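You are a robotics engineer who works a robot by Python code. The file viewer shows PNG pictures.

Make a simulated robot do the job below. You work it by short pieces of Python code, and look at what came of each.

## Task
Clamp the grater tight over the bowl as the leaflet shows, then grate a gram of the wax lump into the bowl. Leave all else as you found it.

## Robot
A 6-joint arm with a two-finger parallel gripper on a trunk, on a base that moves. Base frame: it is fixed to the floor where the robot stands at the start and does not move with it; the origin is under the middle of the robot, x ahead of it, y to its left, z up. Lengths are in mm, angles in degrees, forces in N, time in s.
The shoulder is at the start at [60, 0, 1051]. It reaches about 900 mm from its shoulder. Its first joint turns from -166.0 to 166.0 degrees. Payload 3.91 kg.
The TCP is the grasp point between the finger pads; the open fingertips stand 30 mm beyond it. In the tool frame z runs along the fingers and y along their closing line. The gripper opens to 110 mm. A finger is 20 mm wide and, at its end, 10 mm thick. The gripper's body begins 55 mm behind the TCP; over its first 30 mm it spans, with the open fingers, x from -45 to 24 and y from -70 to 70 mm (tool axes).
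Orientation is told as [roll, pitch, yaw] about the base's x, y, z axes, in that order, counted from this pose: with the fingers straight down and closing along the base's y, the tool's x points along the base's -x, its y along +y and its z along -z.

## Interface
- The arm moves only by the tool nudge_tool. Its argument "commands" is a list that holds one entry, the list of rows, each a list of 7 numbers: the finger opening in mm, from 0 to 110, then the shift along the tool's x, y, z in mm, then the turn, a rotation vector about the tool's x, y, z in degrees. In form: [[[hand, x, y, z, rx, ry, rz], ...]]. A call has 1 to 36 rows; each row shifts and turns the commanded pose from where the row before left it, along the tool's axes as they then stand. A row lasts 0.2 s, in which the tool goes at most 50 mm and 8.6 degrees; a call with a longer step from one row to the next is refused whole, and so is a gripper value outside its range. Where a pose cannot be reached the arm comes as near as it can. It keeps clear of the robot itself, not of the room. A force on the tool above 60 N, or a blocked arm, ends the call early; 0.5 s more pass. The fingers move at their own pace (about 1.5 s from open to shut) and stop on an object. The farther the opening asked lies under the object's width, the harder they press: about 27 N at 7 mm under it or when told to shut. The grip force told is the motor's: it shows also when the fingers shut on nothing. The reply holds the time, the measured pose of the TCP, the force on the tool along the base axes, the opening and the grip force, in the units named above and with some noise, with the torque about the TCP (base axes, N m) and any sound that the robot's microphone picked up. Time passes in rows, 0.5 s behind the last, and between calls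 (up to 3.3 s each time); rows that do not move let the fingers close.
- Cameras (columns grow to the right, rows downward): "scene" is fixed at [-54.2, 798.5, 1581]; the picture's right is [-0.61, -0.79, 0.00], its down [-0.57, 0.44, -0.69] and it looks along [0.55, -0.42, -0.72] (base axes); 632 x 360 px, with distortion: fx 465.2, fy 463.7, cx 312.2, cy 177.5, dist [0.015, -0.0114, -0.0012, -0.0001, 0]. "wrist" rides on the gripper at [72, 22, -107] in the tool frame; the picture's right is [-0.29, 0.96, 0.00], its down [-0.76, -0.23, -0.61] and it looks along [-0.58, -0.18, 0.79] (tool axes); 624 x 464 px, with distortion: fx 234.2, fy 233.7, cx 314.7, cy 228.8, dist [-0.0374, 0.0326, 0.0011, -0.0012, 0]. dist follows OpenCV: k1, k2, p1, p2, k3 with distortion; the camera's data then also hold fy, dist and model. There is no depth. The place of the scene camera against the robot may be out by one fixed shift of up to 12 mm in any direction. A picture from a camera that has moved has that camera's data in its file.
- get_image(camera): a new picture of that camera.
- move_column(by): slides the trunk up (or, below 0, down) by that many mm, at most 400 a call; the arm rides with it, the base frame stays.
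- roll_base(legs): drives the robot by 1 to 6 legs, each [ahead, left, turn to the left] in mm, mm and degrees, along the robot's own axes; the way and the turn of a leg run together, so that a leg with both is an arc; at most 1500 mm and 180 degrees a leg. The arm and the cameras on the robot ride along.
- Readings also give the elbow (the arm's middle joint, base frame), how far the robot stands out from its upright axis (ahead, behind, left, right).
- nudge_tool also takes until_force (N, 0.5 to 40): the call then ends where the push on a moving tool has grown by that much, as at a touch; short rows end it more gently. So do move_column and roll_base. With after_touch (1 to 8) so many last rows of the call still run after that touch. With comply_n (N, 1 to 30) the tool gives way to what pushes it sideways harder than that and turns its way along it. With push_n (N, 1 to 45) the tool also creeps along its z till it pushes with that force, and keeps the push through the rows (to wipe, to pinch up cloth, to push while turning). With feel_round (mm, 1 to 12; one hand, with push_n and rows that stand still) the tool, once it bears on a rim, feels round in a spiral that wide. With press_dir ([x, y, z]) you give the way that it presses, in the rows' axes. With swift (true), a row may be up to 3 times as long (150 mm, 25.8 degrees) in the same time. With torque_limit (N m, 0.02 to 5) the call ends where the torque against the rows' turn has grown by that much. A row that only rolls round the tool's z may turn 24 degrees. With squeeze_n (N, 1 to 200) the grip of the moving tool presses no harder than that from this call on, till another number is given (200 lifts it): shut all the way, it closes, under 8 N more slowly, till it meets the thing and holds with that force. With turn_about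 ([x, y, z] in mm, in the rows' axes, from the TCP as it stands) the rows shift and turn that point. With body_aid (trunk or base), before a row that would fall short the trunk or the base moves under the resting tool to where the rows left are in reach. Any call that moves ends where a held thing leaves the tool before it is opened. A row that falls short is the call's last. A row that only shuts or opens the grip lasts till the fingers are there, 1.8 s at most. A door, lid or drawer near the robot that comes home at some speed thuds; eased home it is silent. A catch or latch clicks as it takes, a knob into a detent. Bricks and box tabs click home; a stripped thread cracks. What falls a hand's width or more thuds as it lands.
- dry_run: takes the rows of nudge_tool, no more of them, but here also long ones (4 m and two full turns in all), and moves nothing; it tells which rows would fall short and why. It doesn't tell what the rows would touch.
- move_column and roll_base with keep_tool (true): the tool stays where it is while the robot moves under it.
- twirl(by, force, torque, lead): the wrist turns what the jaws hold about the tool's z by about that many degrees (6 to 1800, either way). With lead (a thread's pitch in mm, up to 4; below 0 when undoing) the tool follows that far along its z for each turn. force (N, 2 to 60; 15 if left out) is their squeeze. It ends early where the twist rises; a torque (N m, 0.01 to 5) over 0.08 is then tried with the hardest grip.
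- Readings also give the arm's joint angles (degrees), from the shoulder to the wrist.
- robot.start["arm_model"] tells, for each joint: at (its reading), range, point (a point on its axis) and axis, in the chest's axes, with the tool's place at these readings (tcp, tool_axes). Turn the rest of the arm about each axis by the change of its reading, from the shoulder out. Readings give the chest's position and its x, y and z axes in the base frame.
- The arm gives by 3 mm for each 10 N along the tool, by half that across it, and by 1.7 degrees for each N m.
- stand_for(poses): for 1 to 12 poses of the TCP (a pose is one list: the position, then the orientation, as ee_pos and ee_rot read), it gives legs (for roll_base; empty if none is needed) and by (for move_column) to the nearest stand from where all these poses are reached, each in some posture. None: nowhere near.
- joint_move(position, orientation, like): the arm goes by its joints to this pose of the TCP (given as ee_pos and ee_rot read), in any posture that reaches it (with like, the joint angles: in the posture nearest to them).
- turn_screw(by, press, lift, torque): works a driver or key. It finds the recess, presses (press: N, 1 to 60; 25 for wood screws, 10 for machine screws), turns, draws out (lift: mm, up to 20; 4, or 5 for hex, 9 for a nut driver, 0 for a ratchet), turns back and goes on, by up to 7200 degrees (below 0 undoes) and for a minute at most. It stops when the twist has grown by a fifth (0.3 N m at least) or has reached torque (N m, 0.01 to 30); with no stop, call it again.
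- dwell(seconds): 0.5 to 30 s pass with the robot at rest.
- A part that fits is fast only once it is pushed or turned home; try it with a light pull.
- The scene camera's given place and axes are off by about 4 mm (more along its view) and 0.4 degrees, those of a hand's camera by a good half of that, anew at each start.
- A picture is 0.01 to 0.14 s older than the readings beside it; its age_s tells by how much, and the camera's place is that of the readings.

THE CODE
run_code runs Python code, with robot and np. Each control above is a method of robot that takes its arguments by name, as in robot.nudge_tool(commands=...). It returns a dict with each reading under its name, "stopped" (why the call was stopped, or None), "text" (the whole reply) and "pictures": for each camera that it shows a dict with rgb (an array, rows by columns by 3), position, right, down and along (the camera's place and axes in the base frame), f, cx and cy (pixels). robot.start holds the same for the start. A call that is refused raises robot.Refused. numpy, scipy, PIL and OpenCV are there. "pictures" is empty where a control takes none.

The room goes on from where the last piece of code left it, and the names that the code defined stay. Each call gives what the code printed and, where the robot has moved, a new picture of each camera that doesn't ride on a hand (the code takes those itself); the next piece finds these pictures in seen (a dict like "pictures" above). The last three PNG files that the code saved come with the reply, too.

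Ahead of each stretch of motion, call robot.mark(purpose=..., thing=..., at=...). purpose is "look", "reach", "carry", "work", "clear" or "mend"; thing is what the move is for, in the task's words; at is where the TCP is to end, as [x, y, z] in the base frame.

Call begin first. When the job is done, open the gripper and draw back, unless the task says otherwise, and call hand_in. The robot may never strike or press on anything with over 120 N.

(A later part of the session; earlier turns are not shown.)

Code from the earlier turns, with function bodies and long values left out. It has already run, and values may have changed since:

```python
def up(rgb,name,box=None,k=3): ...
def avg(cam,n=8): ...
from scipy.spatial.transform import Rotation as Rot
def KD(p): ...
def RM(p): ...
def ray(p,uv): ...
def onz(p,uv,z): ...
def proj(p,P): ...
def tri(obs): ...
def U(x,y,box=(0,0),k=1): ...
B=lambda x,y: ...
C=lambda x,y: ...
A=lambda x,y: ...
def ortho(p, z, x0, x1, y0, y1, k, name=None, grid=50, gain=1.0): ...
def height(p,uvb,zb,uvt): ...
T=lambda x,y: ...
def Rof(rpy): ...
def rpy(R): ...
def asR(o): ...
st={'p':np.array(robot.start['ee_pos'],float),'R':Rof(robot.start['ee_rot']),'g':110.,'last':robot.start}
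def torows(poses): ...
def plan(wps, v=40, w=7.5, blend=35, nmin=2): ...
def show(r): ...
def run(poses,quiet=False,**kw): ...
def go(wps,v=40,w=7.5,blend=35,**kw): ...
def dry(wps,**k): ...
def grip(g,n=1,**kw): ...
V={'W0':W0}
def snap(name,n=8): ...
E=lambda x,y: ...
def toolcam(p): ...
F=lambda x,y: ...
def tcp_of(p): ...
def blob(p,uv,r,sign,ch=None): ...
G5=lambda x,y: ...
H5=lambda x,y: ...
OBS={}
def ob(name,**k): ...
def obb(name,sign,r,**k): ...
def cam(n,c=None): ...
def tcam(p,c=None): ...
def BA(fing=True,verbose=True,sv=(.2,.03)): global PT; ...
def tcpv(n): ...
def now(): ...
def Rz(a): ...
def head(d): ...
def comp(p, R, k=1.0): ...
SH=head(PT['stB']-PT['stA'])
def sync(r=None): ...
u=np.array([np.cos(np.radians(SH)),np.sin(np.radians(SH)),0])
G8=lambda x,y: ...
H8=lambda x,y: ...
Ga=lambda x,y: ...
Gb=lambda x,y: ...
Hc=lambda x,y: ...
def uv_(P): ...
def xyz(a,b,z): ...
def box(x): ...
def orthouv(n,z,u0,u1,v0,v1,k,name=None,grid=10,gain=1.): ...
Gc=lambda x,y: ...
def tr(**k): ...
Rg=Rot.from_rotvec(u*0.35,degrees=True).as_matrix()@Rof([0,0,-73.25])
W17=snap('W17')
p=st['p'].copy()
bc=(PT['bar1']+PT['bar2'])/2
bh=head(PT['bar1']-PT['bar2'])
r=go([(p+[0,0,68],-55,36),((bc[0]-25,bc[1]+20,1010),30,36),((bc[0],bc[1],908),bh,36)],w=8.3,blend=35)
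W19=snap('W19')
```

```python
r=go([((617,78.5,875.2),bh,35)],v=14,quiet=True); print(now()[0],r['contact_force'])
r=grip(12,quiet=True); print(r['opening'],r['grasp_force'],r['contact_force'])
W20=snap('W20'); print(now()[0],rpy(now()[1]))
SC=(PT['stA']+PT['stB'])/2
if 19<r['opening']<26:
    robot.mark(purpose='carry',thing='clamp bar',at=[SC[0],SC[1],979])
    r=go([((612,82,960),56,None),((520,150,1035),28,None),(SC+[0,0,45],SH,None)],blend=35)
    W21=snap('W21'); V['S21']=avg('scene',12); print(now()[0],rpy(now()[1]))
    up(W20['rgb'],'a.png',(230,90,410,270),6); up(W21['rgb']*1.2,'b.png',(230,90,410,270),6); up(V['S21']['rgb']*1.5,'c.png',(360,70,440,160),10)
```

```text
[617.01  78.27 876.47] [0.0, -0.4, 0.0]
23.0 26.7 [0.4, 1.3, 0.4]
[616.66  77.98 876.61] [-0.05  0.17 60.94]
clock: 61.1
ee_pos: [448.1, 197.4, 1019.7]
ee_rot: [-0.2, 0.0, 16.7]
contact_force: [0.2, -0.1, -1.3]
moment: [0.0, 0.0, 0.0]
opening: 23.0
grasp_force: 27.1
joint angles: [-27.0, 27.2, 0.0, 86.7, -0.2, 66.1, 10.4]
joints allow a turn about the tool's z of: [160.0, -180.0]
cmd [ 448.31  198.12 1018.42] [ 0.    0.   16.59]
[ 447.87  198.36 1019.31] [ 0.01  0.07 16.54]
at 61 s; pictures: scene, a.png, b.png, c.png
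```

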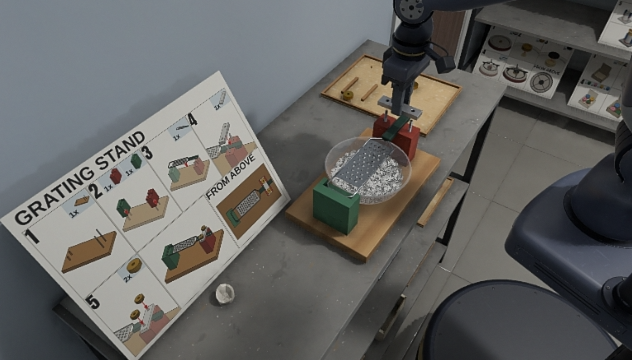

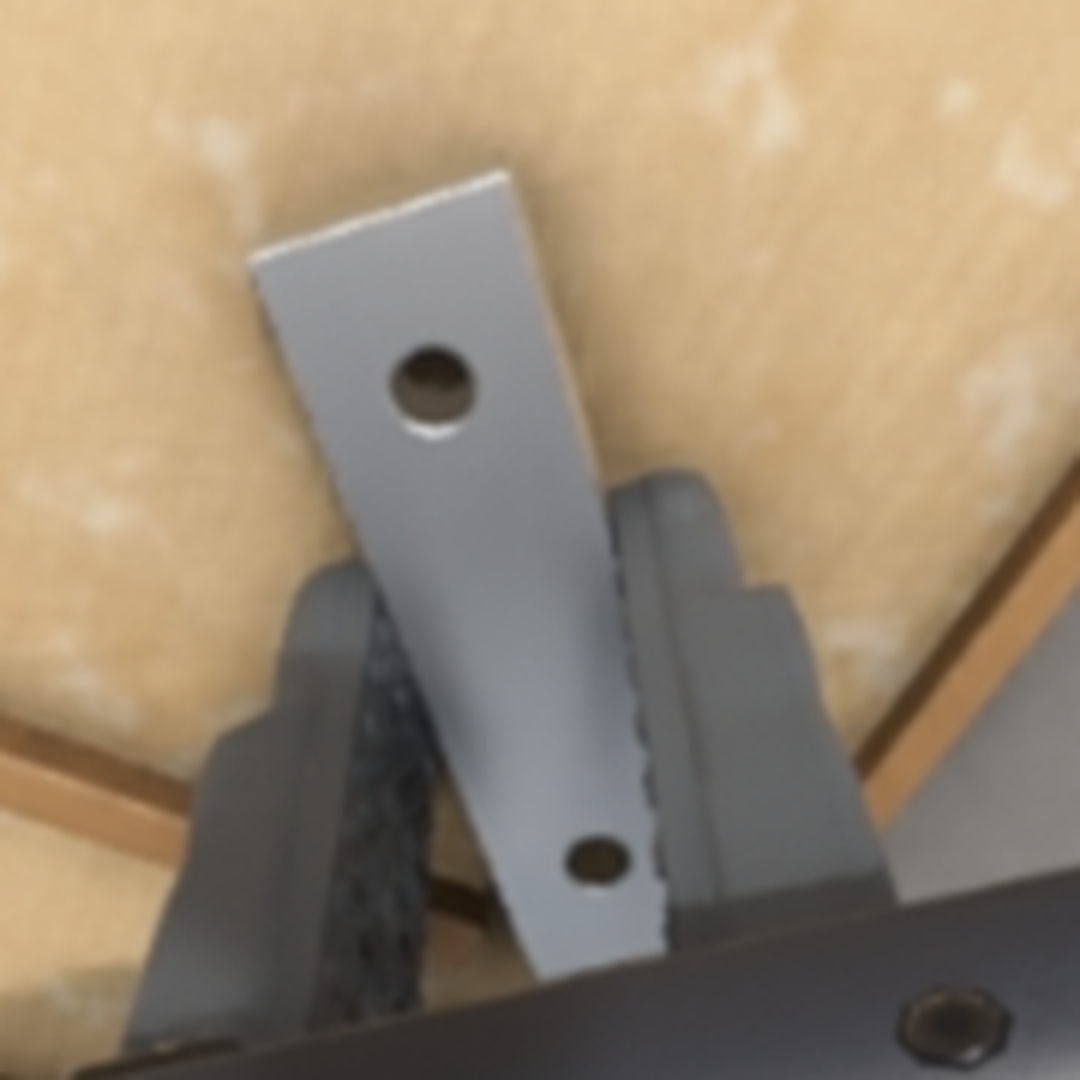

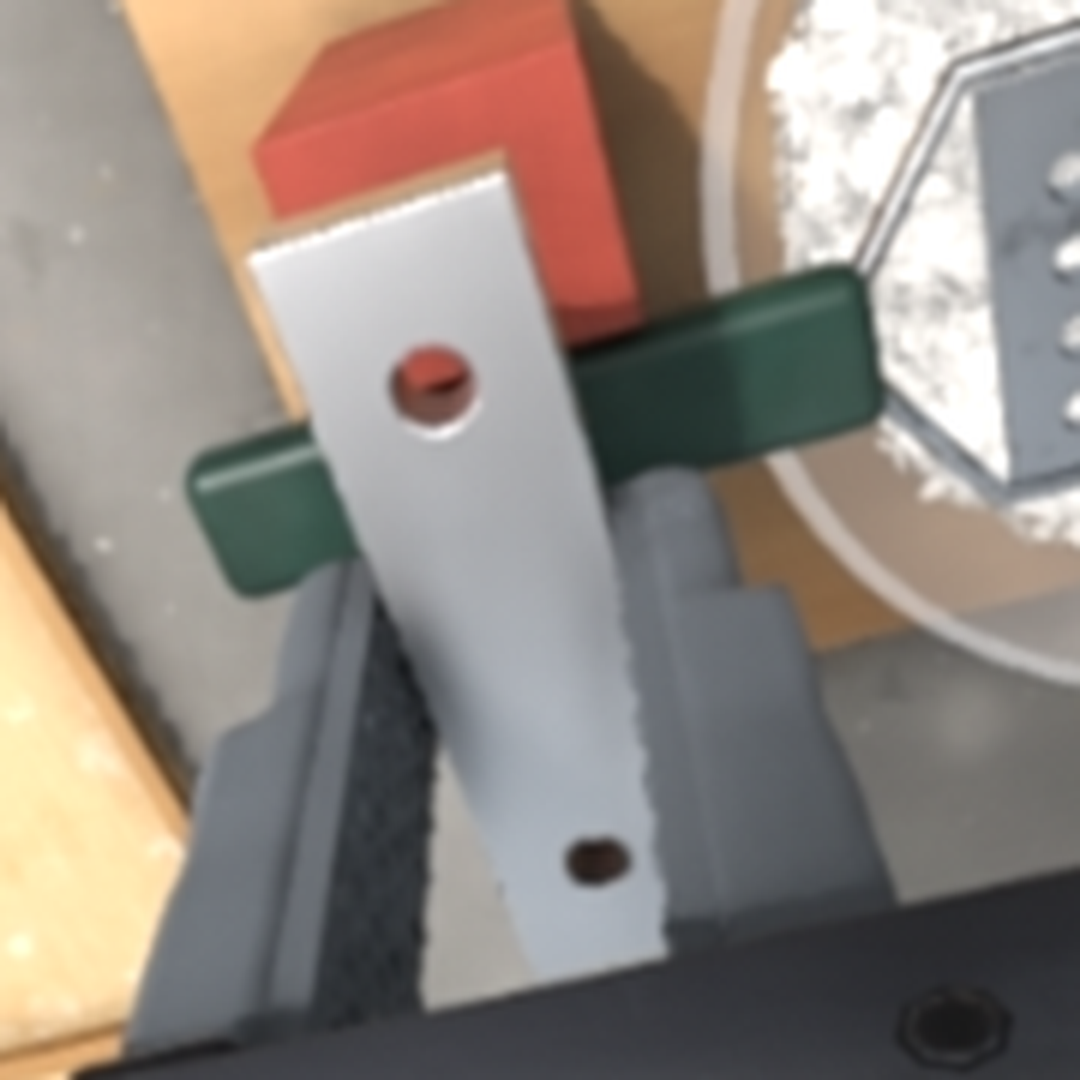

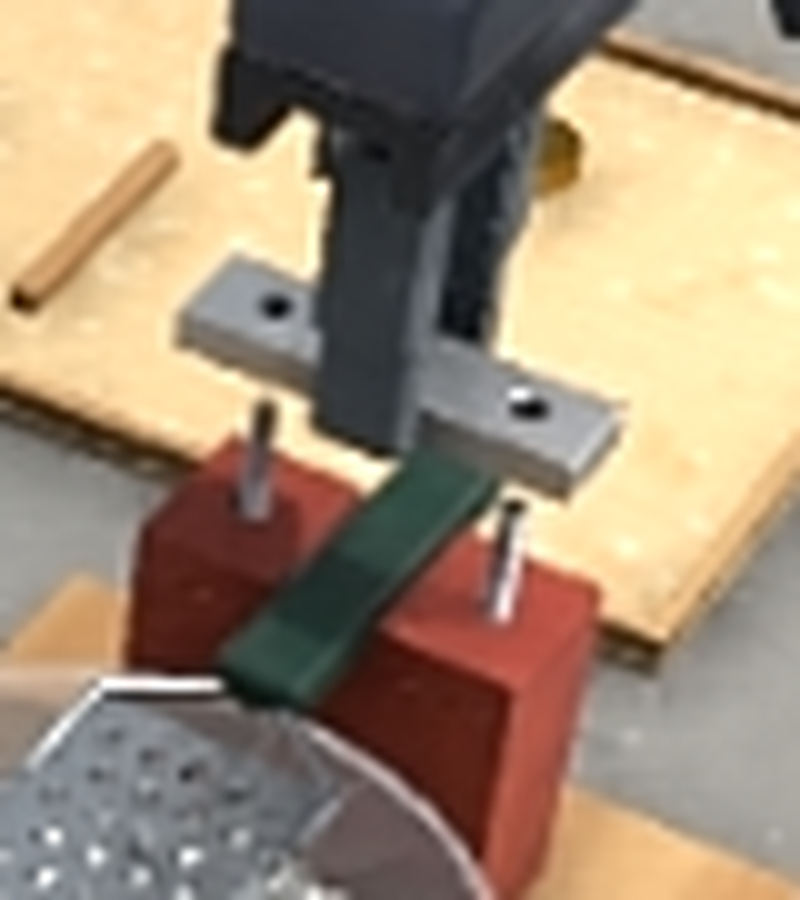

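```python
Gd=lambda x,y:U(x,y,(230,90),6); Hd=lambda x,y:U(x,y,(360,70),10)
h=[onz(tcam(W21),Gd(433,391),22.85),onz(tcam(W21),Gd(598,864),22.85)]; print(h)
print(tr(W21=Gd(433,391),S21=blob(V['S21'],Hd(530,408),2.8,-1)),tr(W21=Gd(598,864),S21=blob(V['S21'],Hd(276,305),2.8,-1)))
print(uv_(onz(cam('S21'),Hd(515,507),973.4)),uv_(onz(cam('S21'),Hd(266,403),973.4)))
hc=(h[0]+h[1])/2; bot=hc+[0,0,10.2]
Rb=Rof([0,0,SH]); pt=SC-Rb@bot
r=go([(pt+[0.2,0,3.5],Rb,None)],v=6,quiet=True)
t,Q=now(); e=t+Q@bot-SC; print('err',e,rpy(Q))
if np.linalg.norm(e[:2])<1.6:
    p0=st['p']-[e[0]*.6,e[1]*.6,1]
    r=go([(p0,None,None),(p0-[0,0,34],None,None)],v=4,blend=1,until_force=4)
    t,Q=now(); print('err',t+Q@bot-SC,rpy(Q))
W22=snap('W22'); V['S22']=avg('scene',12)
up(W22['rgb']*1.2,'b.png',(230,90,410,270),6); up(V['S22']['rgb']*1.5,'c.png',(360,70,440,160),10)
```

```text
[array([27.09, -0.28, 22.85]), array([-31.68,   0.03,  22.85])]
(array([458.1 ,  62.15, 997.64]), [0.27, 0.27]) (array([515.75,  62.6 , 998.33]), [0.22, 0.22])
[456.9   62.73 973.4 ] [515.01  62.31 973.4 ]
err [-0.69  0.24  3.97] [-0.07 -0.01 16.75]
clock: 65.2
ee_pos: [446.0, 197.3, 977.3]
ee_rot: [-0.2, 0.0, 16.7]
contact_force: [-0.1, 0.1, 0.3]
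moment: [0.0, 0.02, 0.02]
opening: 23.0
grasp_force: 26.5
joint angles: [-27.1, 30.4, 0.0, 90.2, -0.2, 59.4, 10.5]
elbow: [199.5, 69.8, 1382.2]
joints allow a turn about the tool's z of: [160.0, -180.0]
trunk travel left (down, up): [-491.0, 99.0]
robot x, y, heading: [-0.4, 4.2, -0.0]
stands out: [501.0, 296.0, 296.0, 296.0]
chest position: [0.4, 1.5, 1050.0]
chest axes: [[1.0, 0.0, -0.0006], [0.0, 1.0, -0.0009], [0.0006, 0.0009, 1.0]]
stopped in row 12: the force on the tool changed by as much as was asked; the commanded pose now lies on the row's line, as far along as the tool got
cmd [446.69 197.43 974.97] [ 0.    0.   16.59]
err [ -0.08  -0.07 -29.98] [-0.06  0.02 16.74]
at 65 s; pictures: scene, b.png, c.png
```

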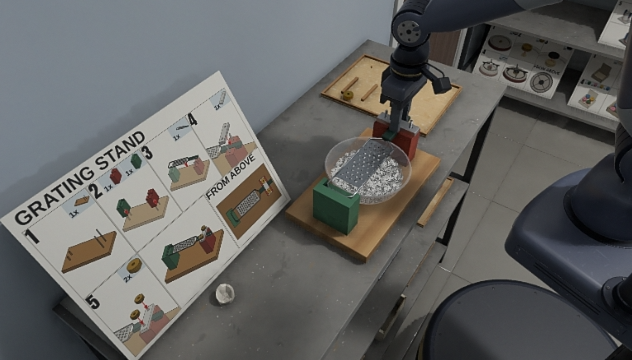

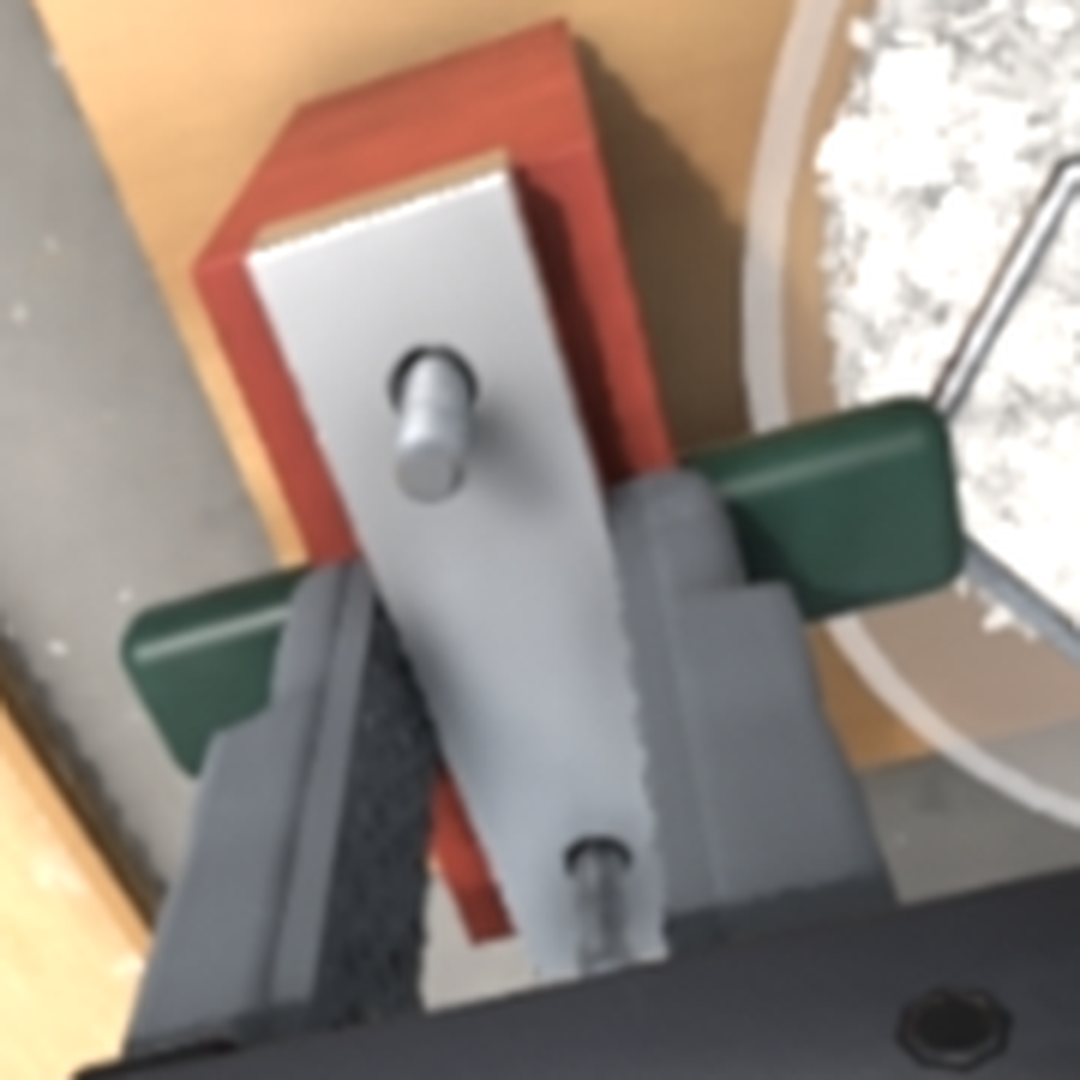

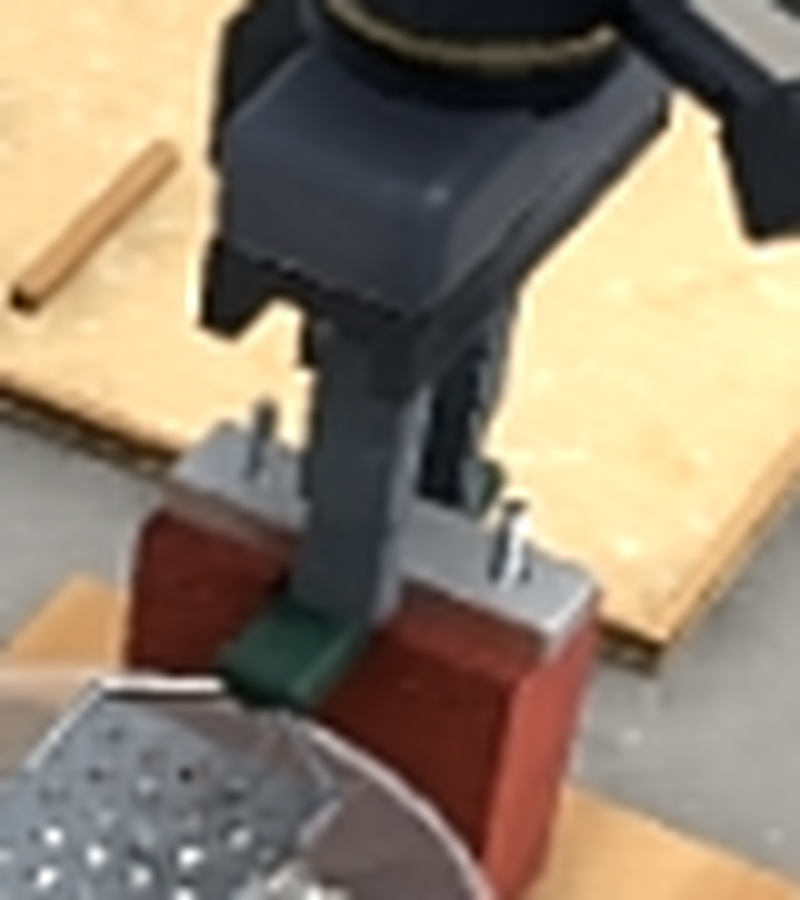

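```python
st['R']=Rb; st['p']=np.array([446.69,197.43,now()[0][2]]); p=st['p'].copy()
robot.mark(purpose='clear',thing='clamp bar',at=list(p))
r=run([(p+[0,0,.6],Rb,34),(p+[0,0,1],Rb,42)],quiet=True); print(r['opening'],r['contact_force'])
n2=PT['nut2']; print(n2,PT['nut1'])
robot.mark(purpose='reach',thing='first nut',at=[n2[0],n2[1],878.5])
r=go([(p+[0,0,55],None,44),((n2[0]-20,n2[1]+30,985),SH,44),((n2[0],n2[1],908),SH,44)],blend=30)
W23=snap('W23'); V['S23']=avg('scene',12); print(now()[0],rpy(now()[1]))
up(W23['rgb'],'a.png',None,2.5); up(V['S23']['rgb']*1.5,'c.png',(360,70,440,160),10)
ortho(cam('W23'),858.5,580,645,-72,-7,14,'b.png',5)
```

```text
42.2 [1.3, -0.2, 0.1]
[612.06 -39.47 857.99] [684.56 124.01 858.35]
clock: 69.2
ee_pos: [611.3, -39.9, 910.2]
ee_rot: [-0.2, 0.1, 16.7]
contact_force: [-0.4, 0.8, 0.1]
moment: [0.0, -0.02, 0.01]
opening: 45.0
grasp_force: 0.0
joint angles: [4.1, 52.2, 0.0, 65.4, -0.3, 62.5, -20.7]
joints allow a turn about the tool's z of: [190.0, -150.0]
cmd [612.06 -39.47 908.  ] [ 0.    0.   16.59]
[613.09 -41.01 909.65] [-0.16  0.17 16.67]
at 69 s; pictures: scene, a.png, c.png, b.png
```

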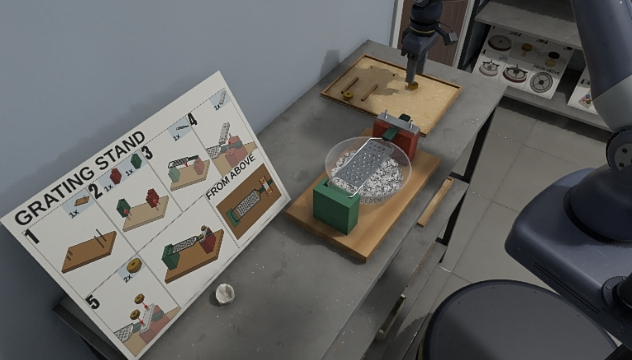

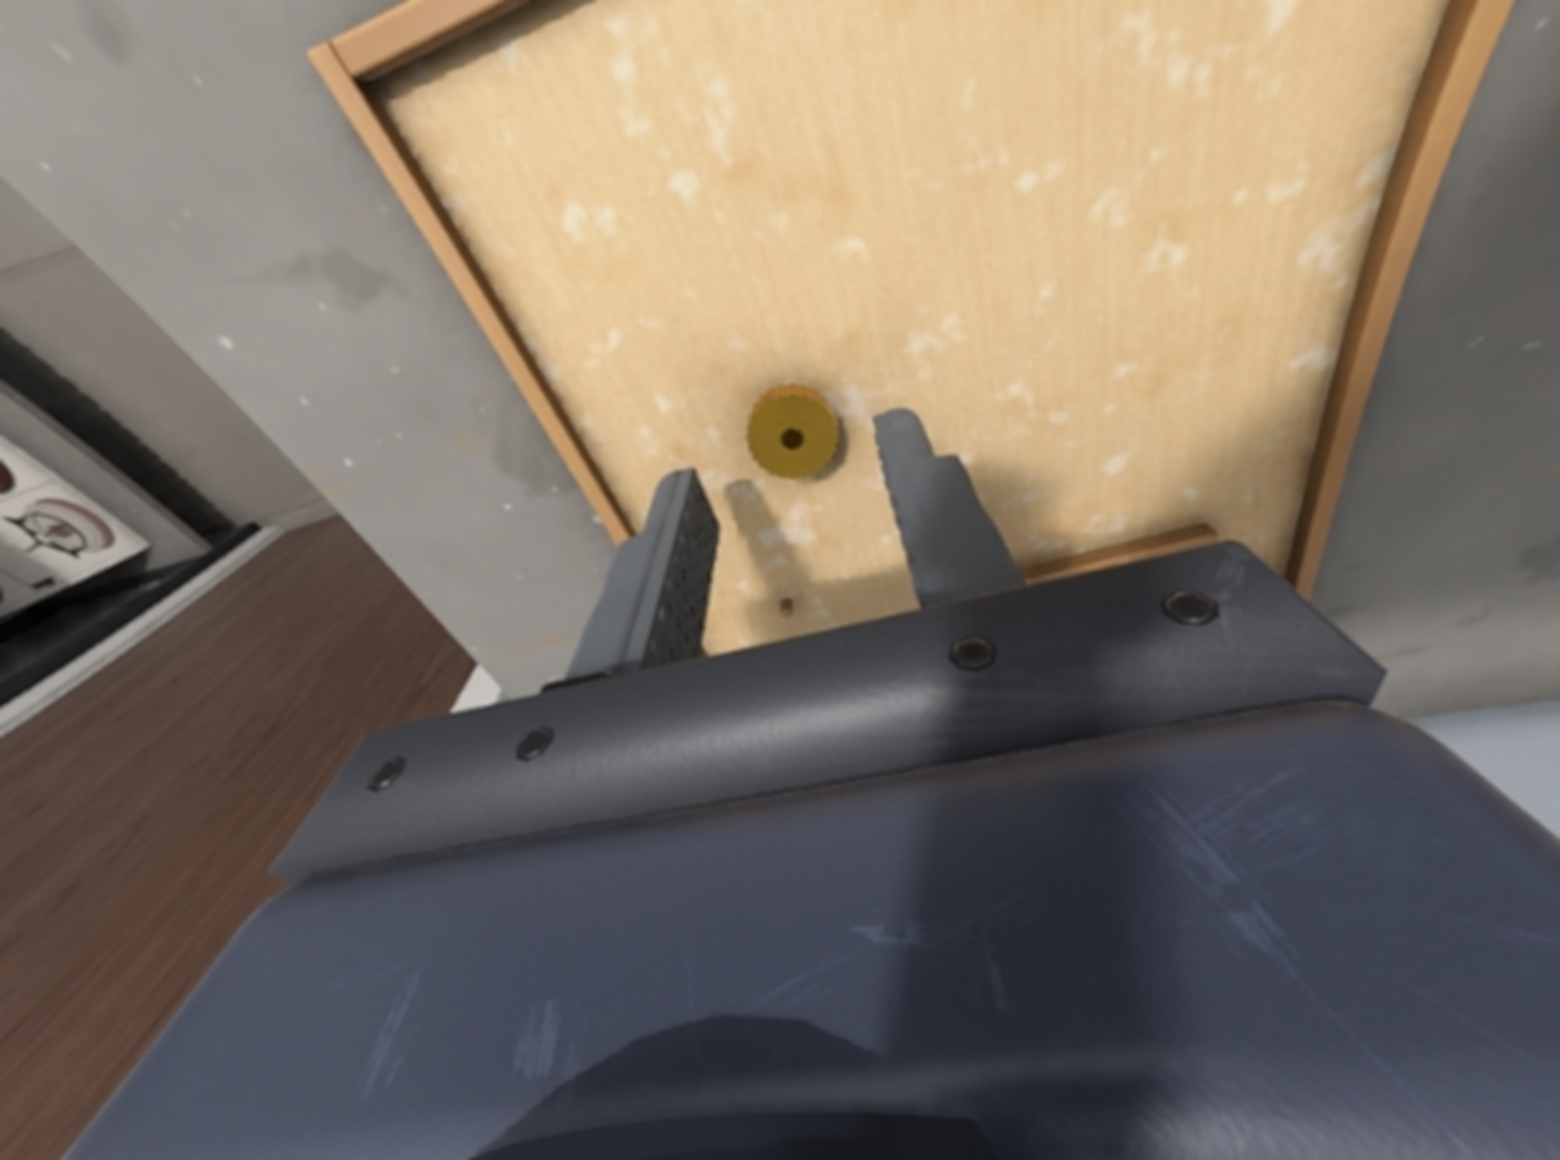

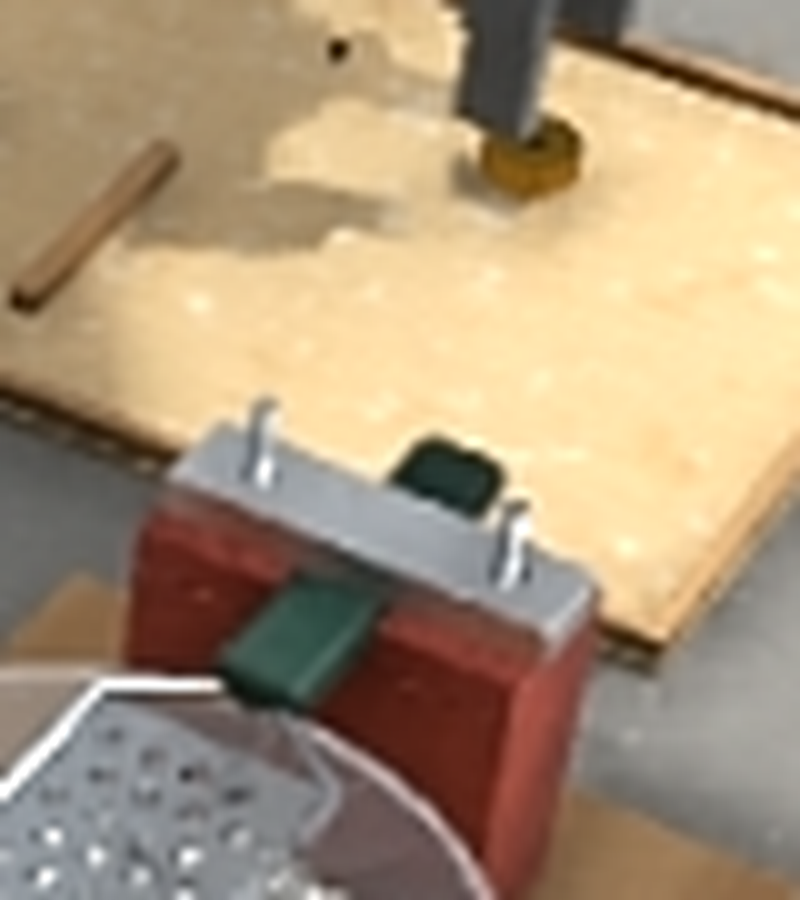

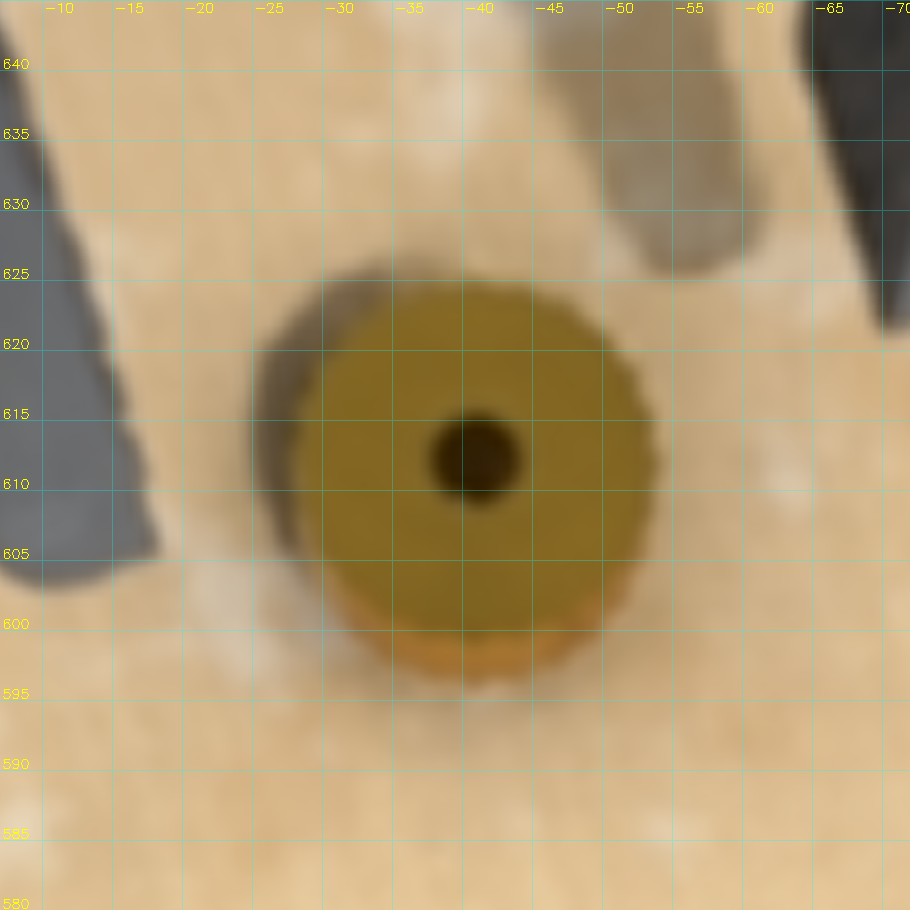

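```python
r=go([((611.8,-39.6,878),SH,40)],v=12,quiet=True); print(now()[0],rpy(now()[1]),r['contact_force'])
W24=snap('W24')
def nuthole(p,z):
    c=proj(tcam(p),[0,0,z])[0]; c=blob(p,blob(p,c,10,-1),7.5,-1); return c,onz(tcam(p),c,z)
c24,hh=nuthole(W24,now()[0][2]-858.3); print(hh)
obb('nut2',-1,6.5,W23=E(792,438)); ob('nut2',W24=c24); obb('nut2',-1,12,W19=E(380,48))
print(tri([(cam(v),c) for v,c in OBS['nut2'].items()]),list(OBS['nut2']))
ortho(tcam(W24),now()[0][2]-858.3,-30,30,-35,35,12,'a.png',5)
```

```text
[611.37 -39.27 878.67] [-0.13  0.22 16.68] [-0.5, 0.3, -0.2]
[-0.01  0.63 20.37]
(array([612.07, -39.74, 857.77]), [0.37, 0.23, 0.89, 1.26, 1.16, 0.72]) ['W8', 'W1', 'S8', 'W23', 'W24', 'W19']
at 71 s; pictures: scene, a.png
```

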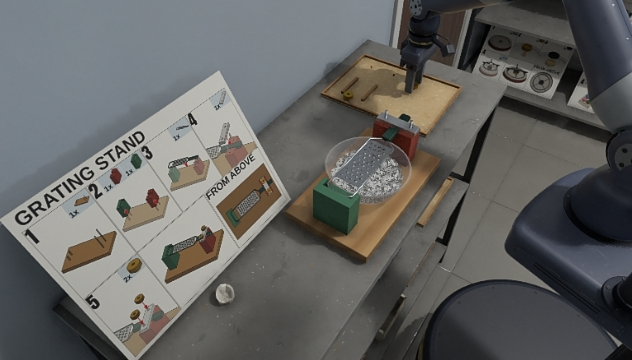

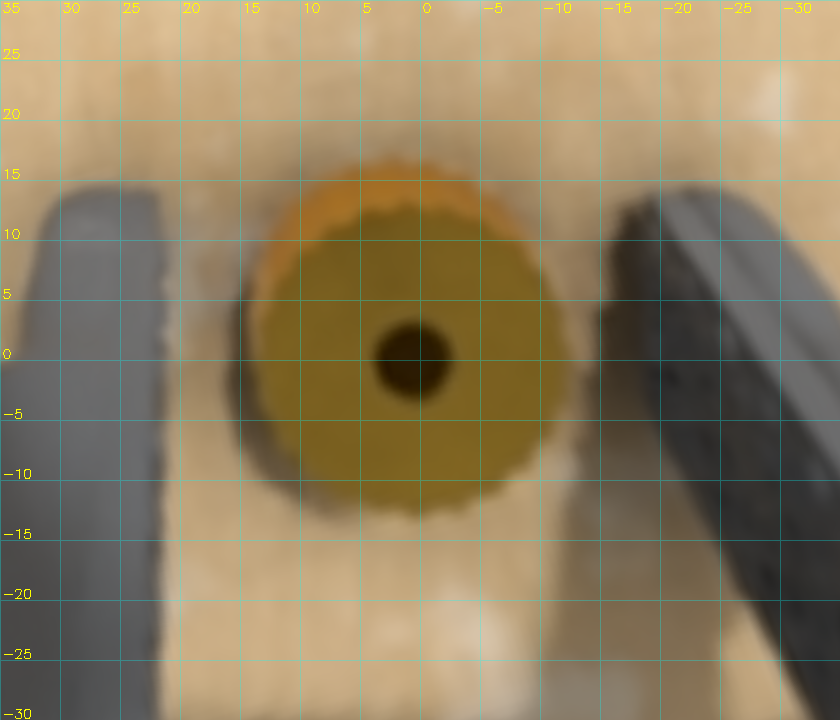

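```python
r=grip(14,quiet=True); print(r['opening'],r['grasp_force'],r['contact_force'])
W25=snap('W25'); zt=now()[0][2]-858.2; print(nuthole(W25,zt),rpy(now()[1]))
sB=PT['stB']; sA=PT['stA']
if 22<r['opening']<28:
    robot.mark(purpose='carry',thing='first nut',at=[sB[0],sB[1],1007])
    r=go([((606,-30,970),30,None),((520,130,1050),85,None),(sB+[0,0,72],SH+90,None)],w=8.3,blend=35,quiet=True)
    W26=snap('W26'); V['S26']=avg('scene',12); print(now()[0]-sB,rpy(now()[1]),nuthole(W26,zt))
    up(W26['rgb']*1.2,'b.png',(230,90,410,270),6); up(V['S26']['rgb']*1.5,'c.png',(360,60,440,150),10)
```

```text
24.9 27.4 [0.9, 0.4, 0.2]
((np.float64(316.6367653030857), np.float64(197.87782290586696)), array([-0.87,  0.  , 21.35])) [ 0.13 -0.16 16.63]
[ 0.9  0.8 71.4] [  0.3    0.2  106.29] ((np.float64(316.8100612109769), np.float64(198.00205030476812)), array([-0.99,  0.08, 21.35]))
at 75 s; pictures: scene, b.png, c.png
```

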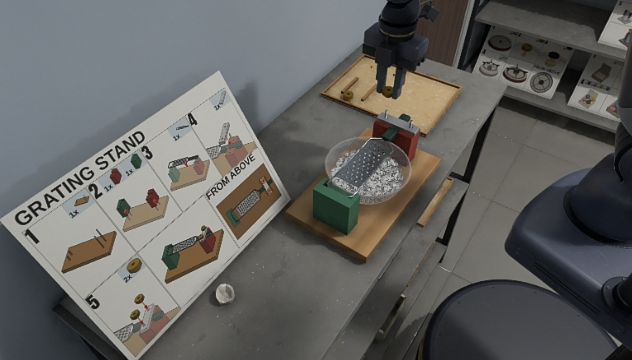

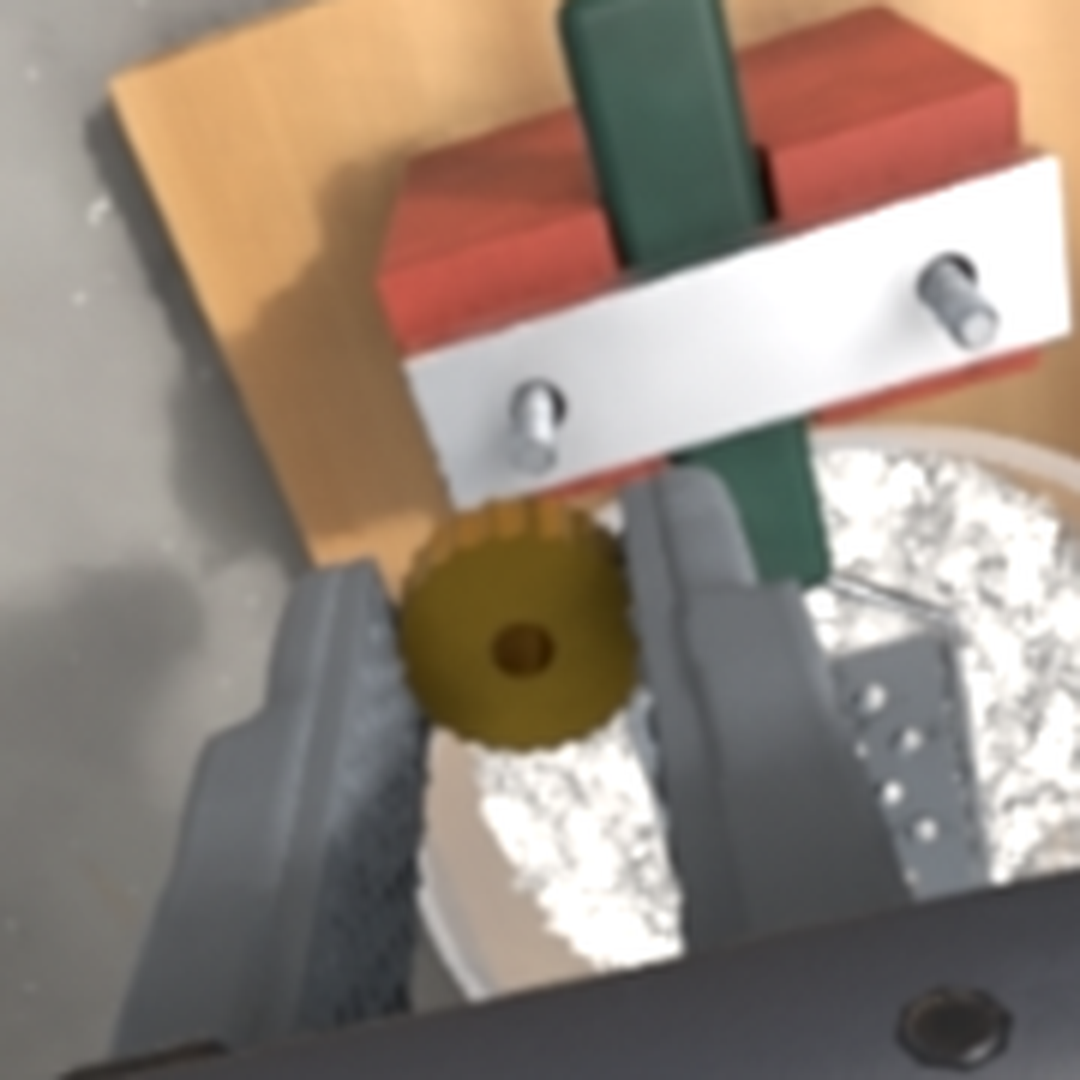

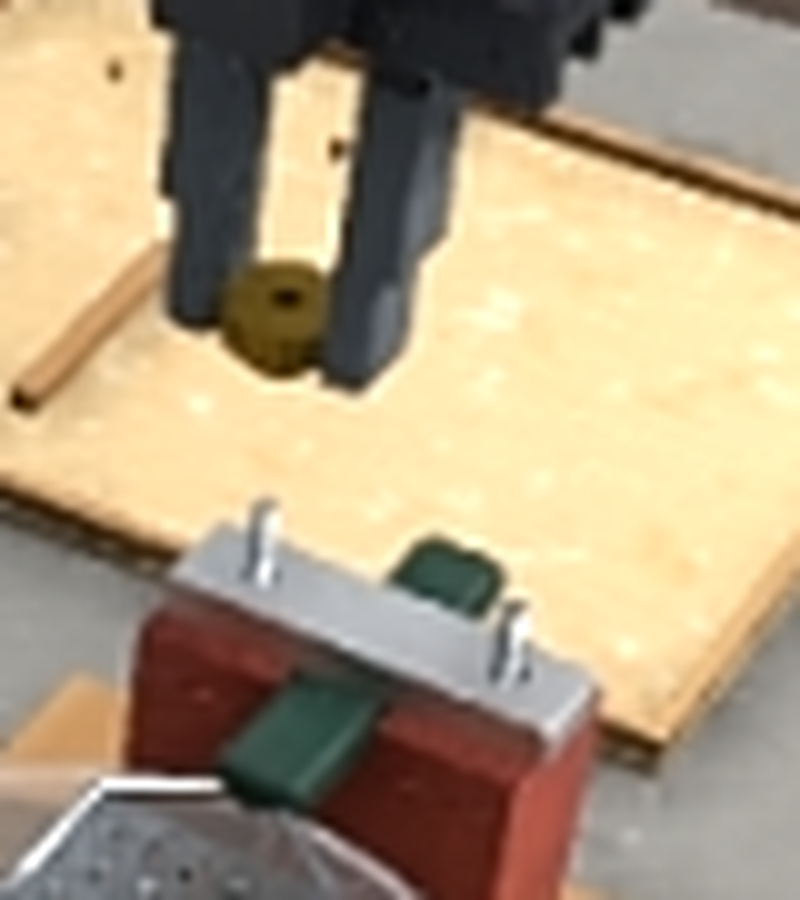

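```python
He=lambda x,y:U(x,y,(360,60),10)
print(uv_(onz(cam('W26'),Gd(537,454),973.4)),uv_(onz(cam('W26'),Gd(978,327),973.4)),uv_(sB),uv_(sA))
print(uv_(onz(cam('W22'),Gd(428,469),973.4)))
ob('stA',W26=Gd(978,327),W22=Gd(428,469)); ob('stB',W26=Gd(537,454))
ob('board_fr',W26=Gd(108,83)); obb('sp7',1,3.5,W26=Gd(98,211)); obb('sp8',1,2.5,W26=Gd(79,297)); obb('sp5',1,2.5,W26=Gd(33,72))
ob('hn',W26=nuthole(W26,zt)[0],S26=blob(V['S26'],He(287,297),2.4,-1))
obb('sp5',1,4,W19=E(1096,415),W13=E(547,633)); obb('sp6',1,4,W19=E(1151,219)); obb('sp7',1,4,W13=E(559,512)); obb('sp8',1,3,W13=E(571,468))
ob('tray1',W23=E(306,51))
BA(verbose=False,sv=(.5,.06))
for n in ['stA','stB','hn','nut1','nut2','sp1']: print(n,uv_(PT[n]),PT[n])
t,R=tcpv('W26'); print(R.T@(PT['hn']-t),R.T@(PT['stB']-t),R.T@(PT['stA']-t))
```

```text
[513.61  62.87 973.4 ] [456.14  63.08 973.4 ] [515.22  61.86 973.43] [457.21  61.91 973.42]
[456.3   62.31 973.4 ]
he [-2.94 -1.94  1.51 -0.16  0.03  0.02] [0.36 0.3  0.97 0.05 0.07 0.06] sc [ 8.8  -1.2  -0.48  0.29 -0.2   0.12] cost 332.28545928411484 220
S 0.29 None [('tablec', array([-0.3,  1. ]))]
S11 0.28 None [('dA', array([ 0.1, -1. ]))]
S26 0.02 None []
S5 0.16 None []
S8 0.21 None []
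W0 0.32 [-0.28  0.23 -0.21 -0.03  0.01  0.09] [('tray1', array([-0.,  1.]))]
W1 0.19 [-0.05 -0.09 -0.29 -0.04  0.03 -0.03] [('board_fr', array([-0.9, -0.1]))]
W10 0.07 [-0.27  0.11  0.09 -0.    0.01 -0.01] []
W11 0.2 [ 0.15  0.09 -0.16 -0.02 -0.   -0.  ] []
W13 0.08 [ 0.06 -0.36  0.11 -0.    0.    0.01] []
W19 0.09 [ 0.35  0.48 -0.36  0.01 -0.01 -0.  ] []
W2 0.16 [-0.13  0.02  0.63  0.03  0.01 -0.04] []
W22 0.04 [ 0.26  0.17  0.09 -0.    0.   -0.  ] []
W23 0.07 [-0.25  1.33 -0.49  0.02 -0.   -0.01] []
W24 0.1 [ 0.38 -0.73  0.19 -0.   -0.   -0.  ] []
W26 10.14 [ 0.51 -0.62 -0.16 -0.03  0.04 -0.02] [('sp5', array([ 14.7, -35. ]))]
W4 0.27 [-0.18 -0.    0.58  0.01 -0.03  0.03] []
W5 0.17 [-0.58 -0.08  0.05  0.01  0.03  0.04] []
W7 0.17 [-0.39 -0.18 -0.31 -0.01  0.01  0.02] []
W8 0.12 [ 0.41  0.01  0.38 -0.   -0.01 -0.03] []
[array([  9.81, -56.06,  30.  ]), array([ -9.78, -56.22,  30.  ]), array([ 9.72, 55.79, 30.  ]), array([-9.46, 55.74, 30.  ])]
stA [456.58  62.12 973.14] [419.85 189.88 973.14]
stB [514.57  62.03 973.14] [475.44 206.35 973.14]
hn [ 516.52   61.97 1024.03] [ 477.33  206.85 1024.03]
nut1 [691.49 -76.55 858.11] [684.57 124.05 858.11]
nut2 [ 575.07 -212.81  857.74] [611.89 -39.77 857.74]
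sp1 [ 385.01 -195.36  838.36] [424.76 -77.31 838.36]
[-0.41 -0.02 20.64] [-0.65  1.63 71.53] [-0.42 59.61 71.88]
at 75 s; pictures: none, as the robot has not moved
```

```python
del OBS['sp5']['W26']
sB=PT['stB']; sA=PT['stA']; Rn=Rof([0,0,SH+90])
r=go([((474.9,205.8,1030),Rn,None),((474.9,205.8,1010.5),Rn,None)],v=10,blend=5,quiet=True); print(r['contact_force'])
W27=snap('W27'); V['S27']=avg('scene',12); t,Q=now(); print(t+Q@[-.5,0,34.2]-sB,rpy(Q))
orthouv('W27',973.14,435,535,40,85,12,'a.png',5); up(V['S27']['rgb']*1.5,'c.png',(360,70,440,160),10)
```

```text
[-0.5, 0.2, -0.7]
[-0.65 -0.57  2.59] [  0.39   0.18 106.22]
at 77 s; pictures: scene, a.png, c.png
```

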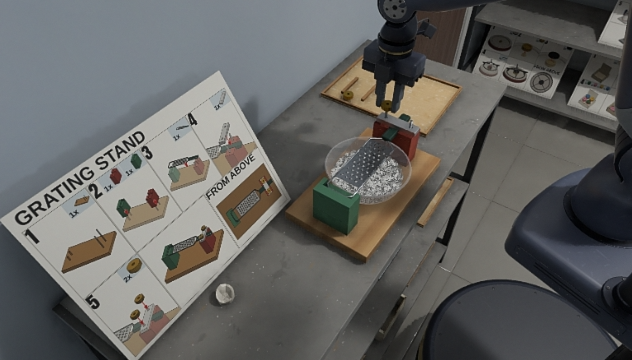

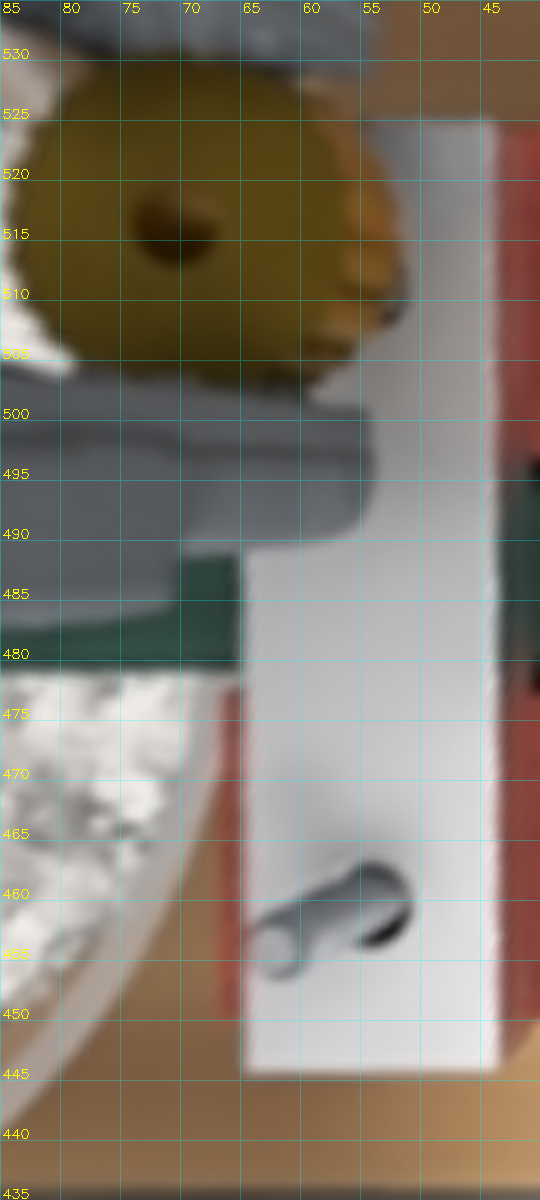

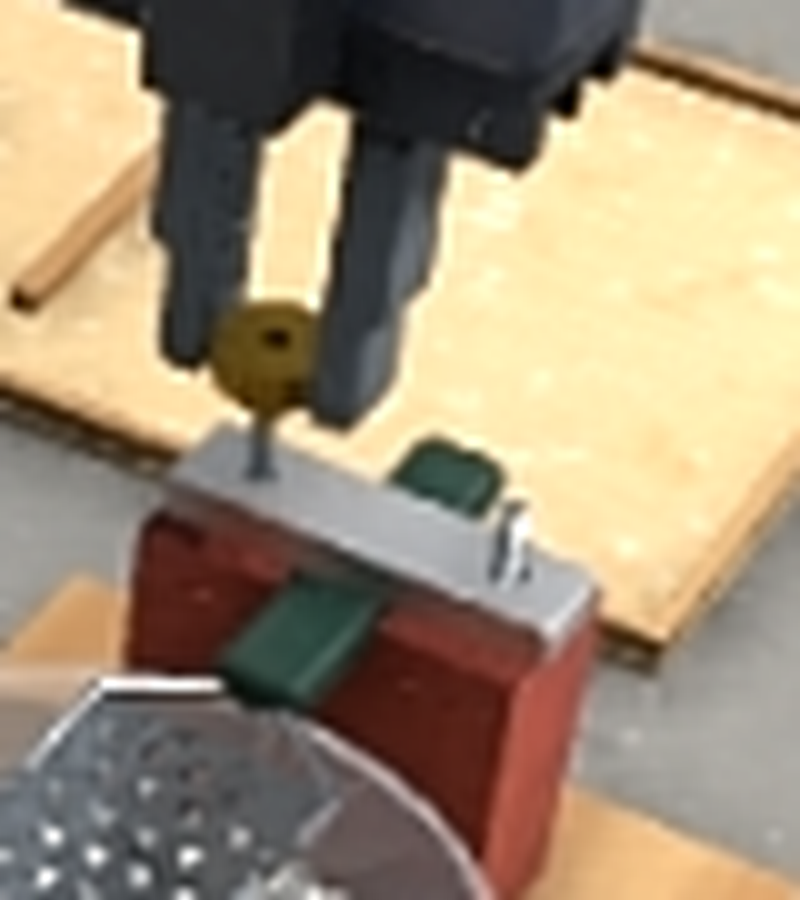

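```python
r=go([((474.9,205.95,1000),Rn,None)],v=1.5,until_force=3)
t,Q=now(); print(t,t+Q@[-.5,0,34.2]-sB,rpy(Q))
W28=snap('W28'); V['S28']=avg('scene',12); print(nuthole(W28,20.7))
up(W28['rgb']*1.3,'b.png',(250,110,430,250),6); up(V['S28']['rgb']*1.5,'c.png',(360,70,440,160),10)
```

```text
clock: 78.7
ee_pos: [474.3, 205.5, 1005.2]
ee_rot: [0.1, 0.3, 106.7]
contact_force: [-0.3, -0.1, -0.2]
moment: [0.0, -0.01, -0.01]
opening: 24.9
grasp_force: 27.3
joint angles: [-26.3, 32.2, 0.0, 82.0, -0.2, 66.0, -80.3]
elbow: [211.0, 74.8, 1374.8]
joints allow a turn about the tool's z of: [250.0, -90.0]
trunk travel left (down, up): [-491.0, 99.0]
robot x, y, heading: [-0.4, 4.2, -0.0]
stands out: [536.0, 296.0, 296.0, 296.0]
chest position: [0.0, 1.2, 1050.2]
chest axes: [[1.0, 0.0, -0.0007], [0.0, 1.0, -0.001], [0.0007, 0.001, 1.0]]
stopped in row 7: the force on the tool changed by as much as was asked; the commanded pose now lies on the row's line, as far along as the tool got
cmd [ 474.9   205.95 1000.  ] [  0.     0.   106.59]
[ 475.26  206.   1003.55] [-0.49 -0.03 -3.79] [  0.33   0.18 106.73]
((np.float64(316.70626283480664), np.float64(197.84761454784305)), array([-0.32, -0.05, 20.7 ]))
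at 79 s; pictures: scene, b.png, c.png
```

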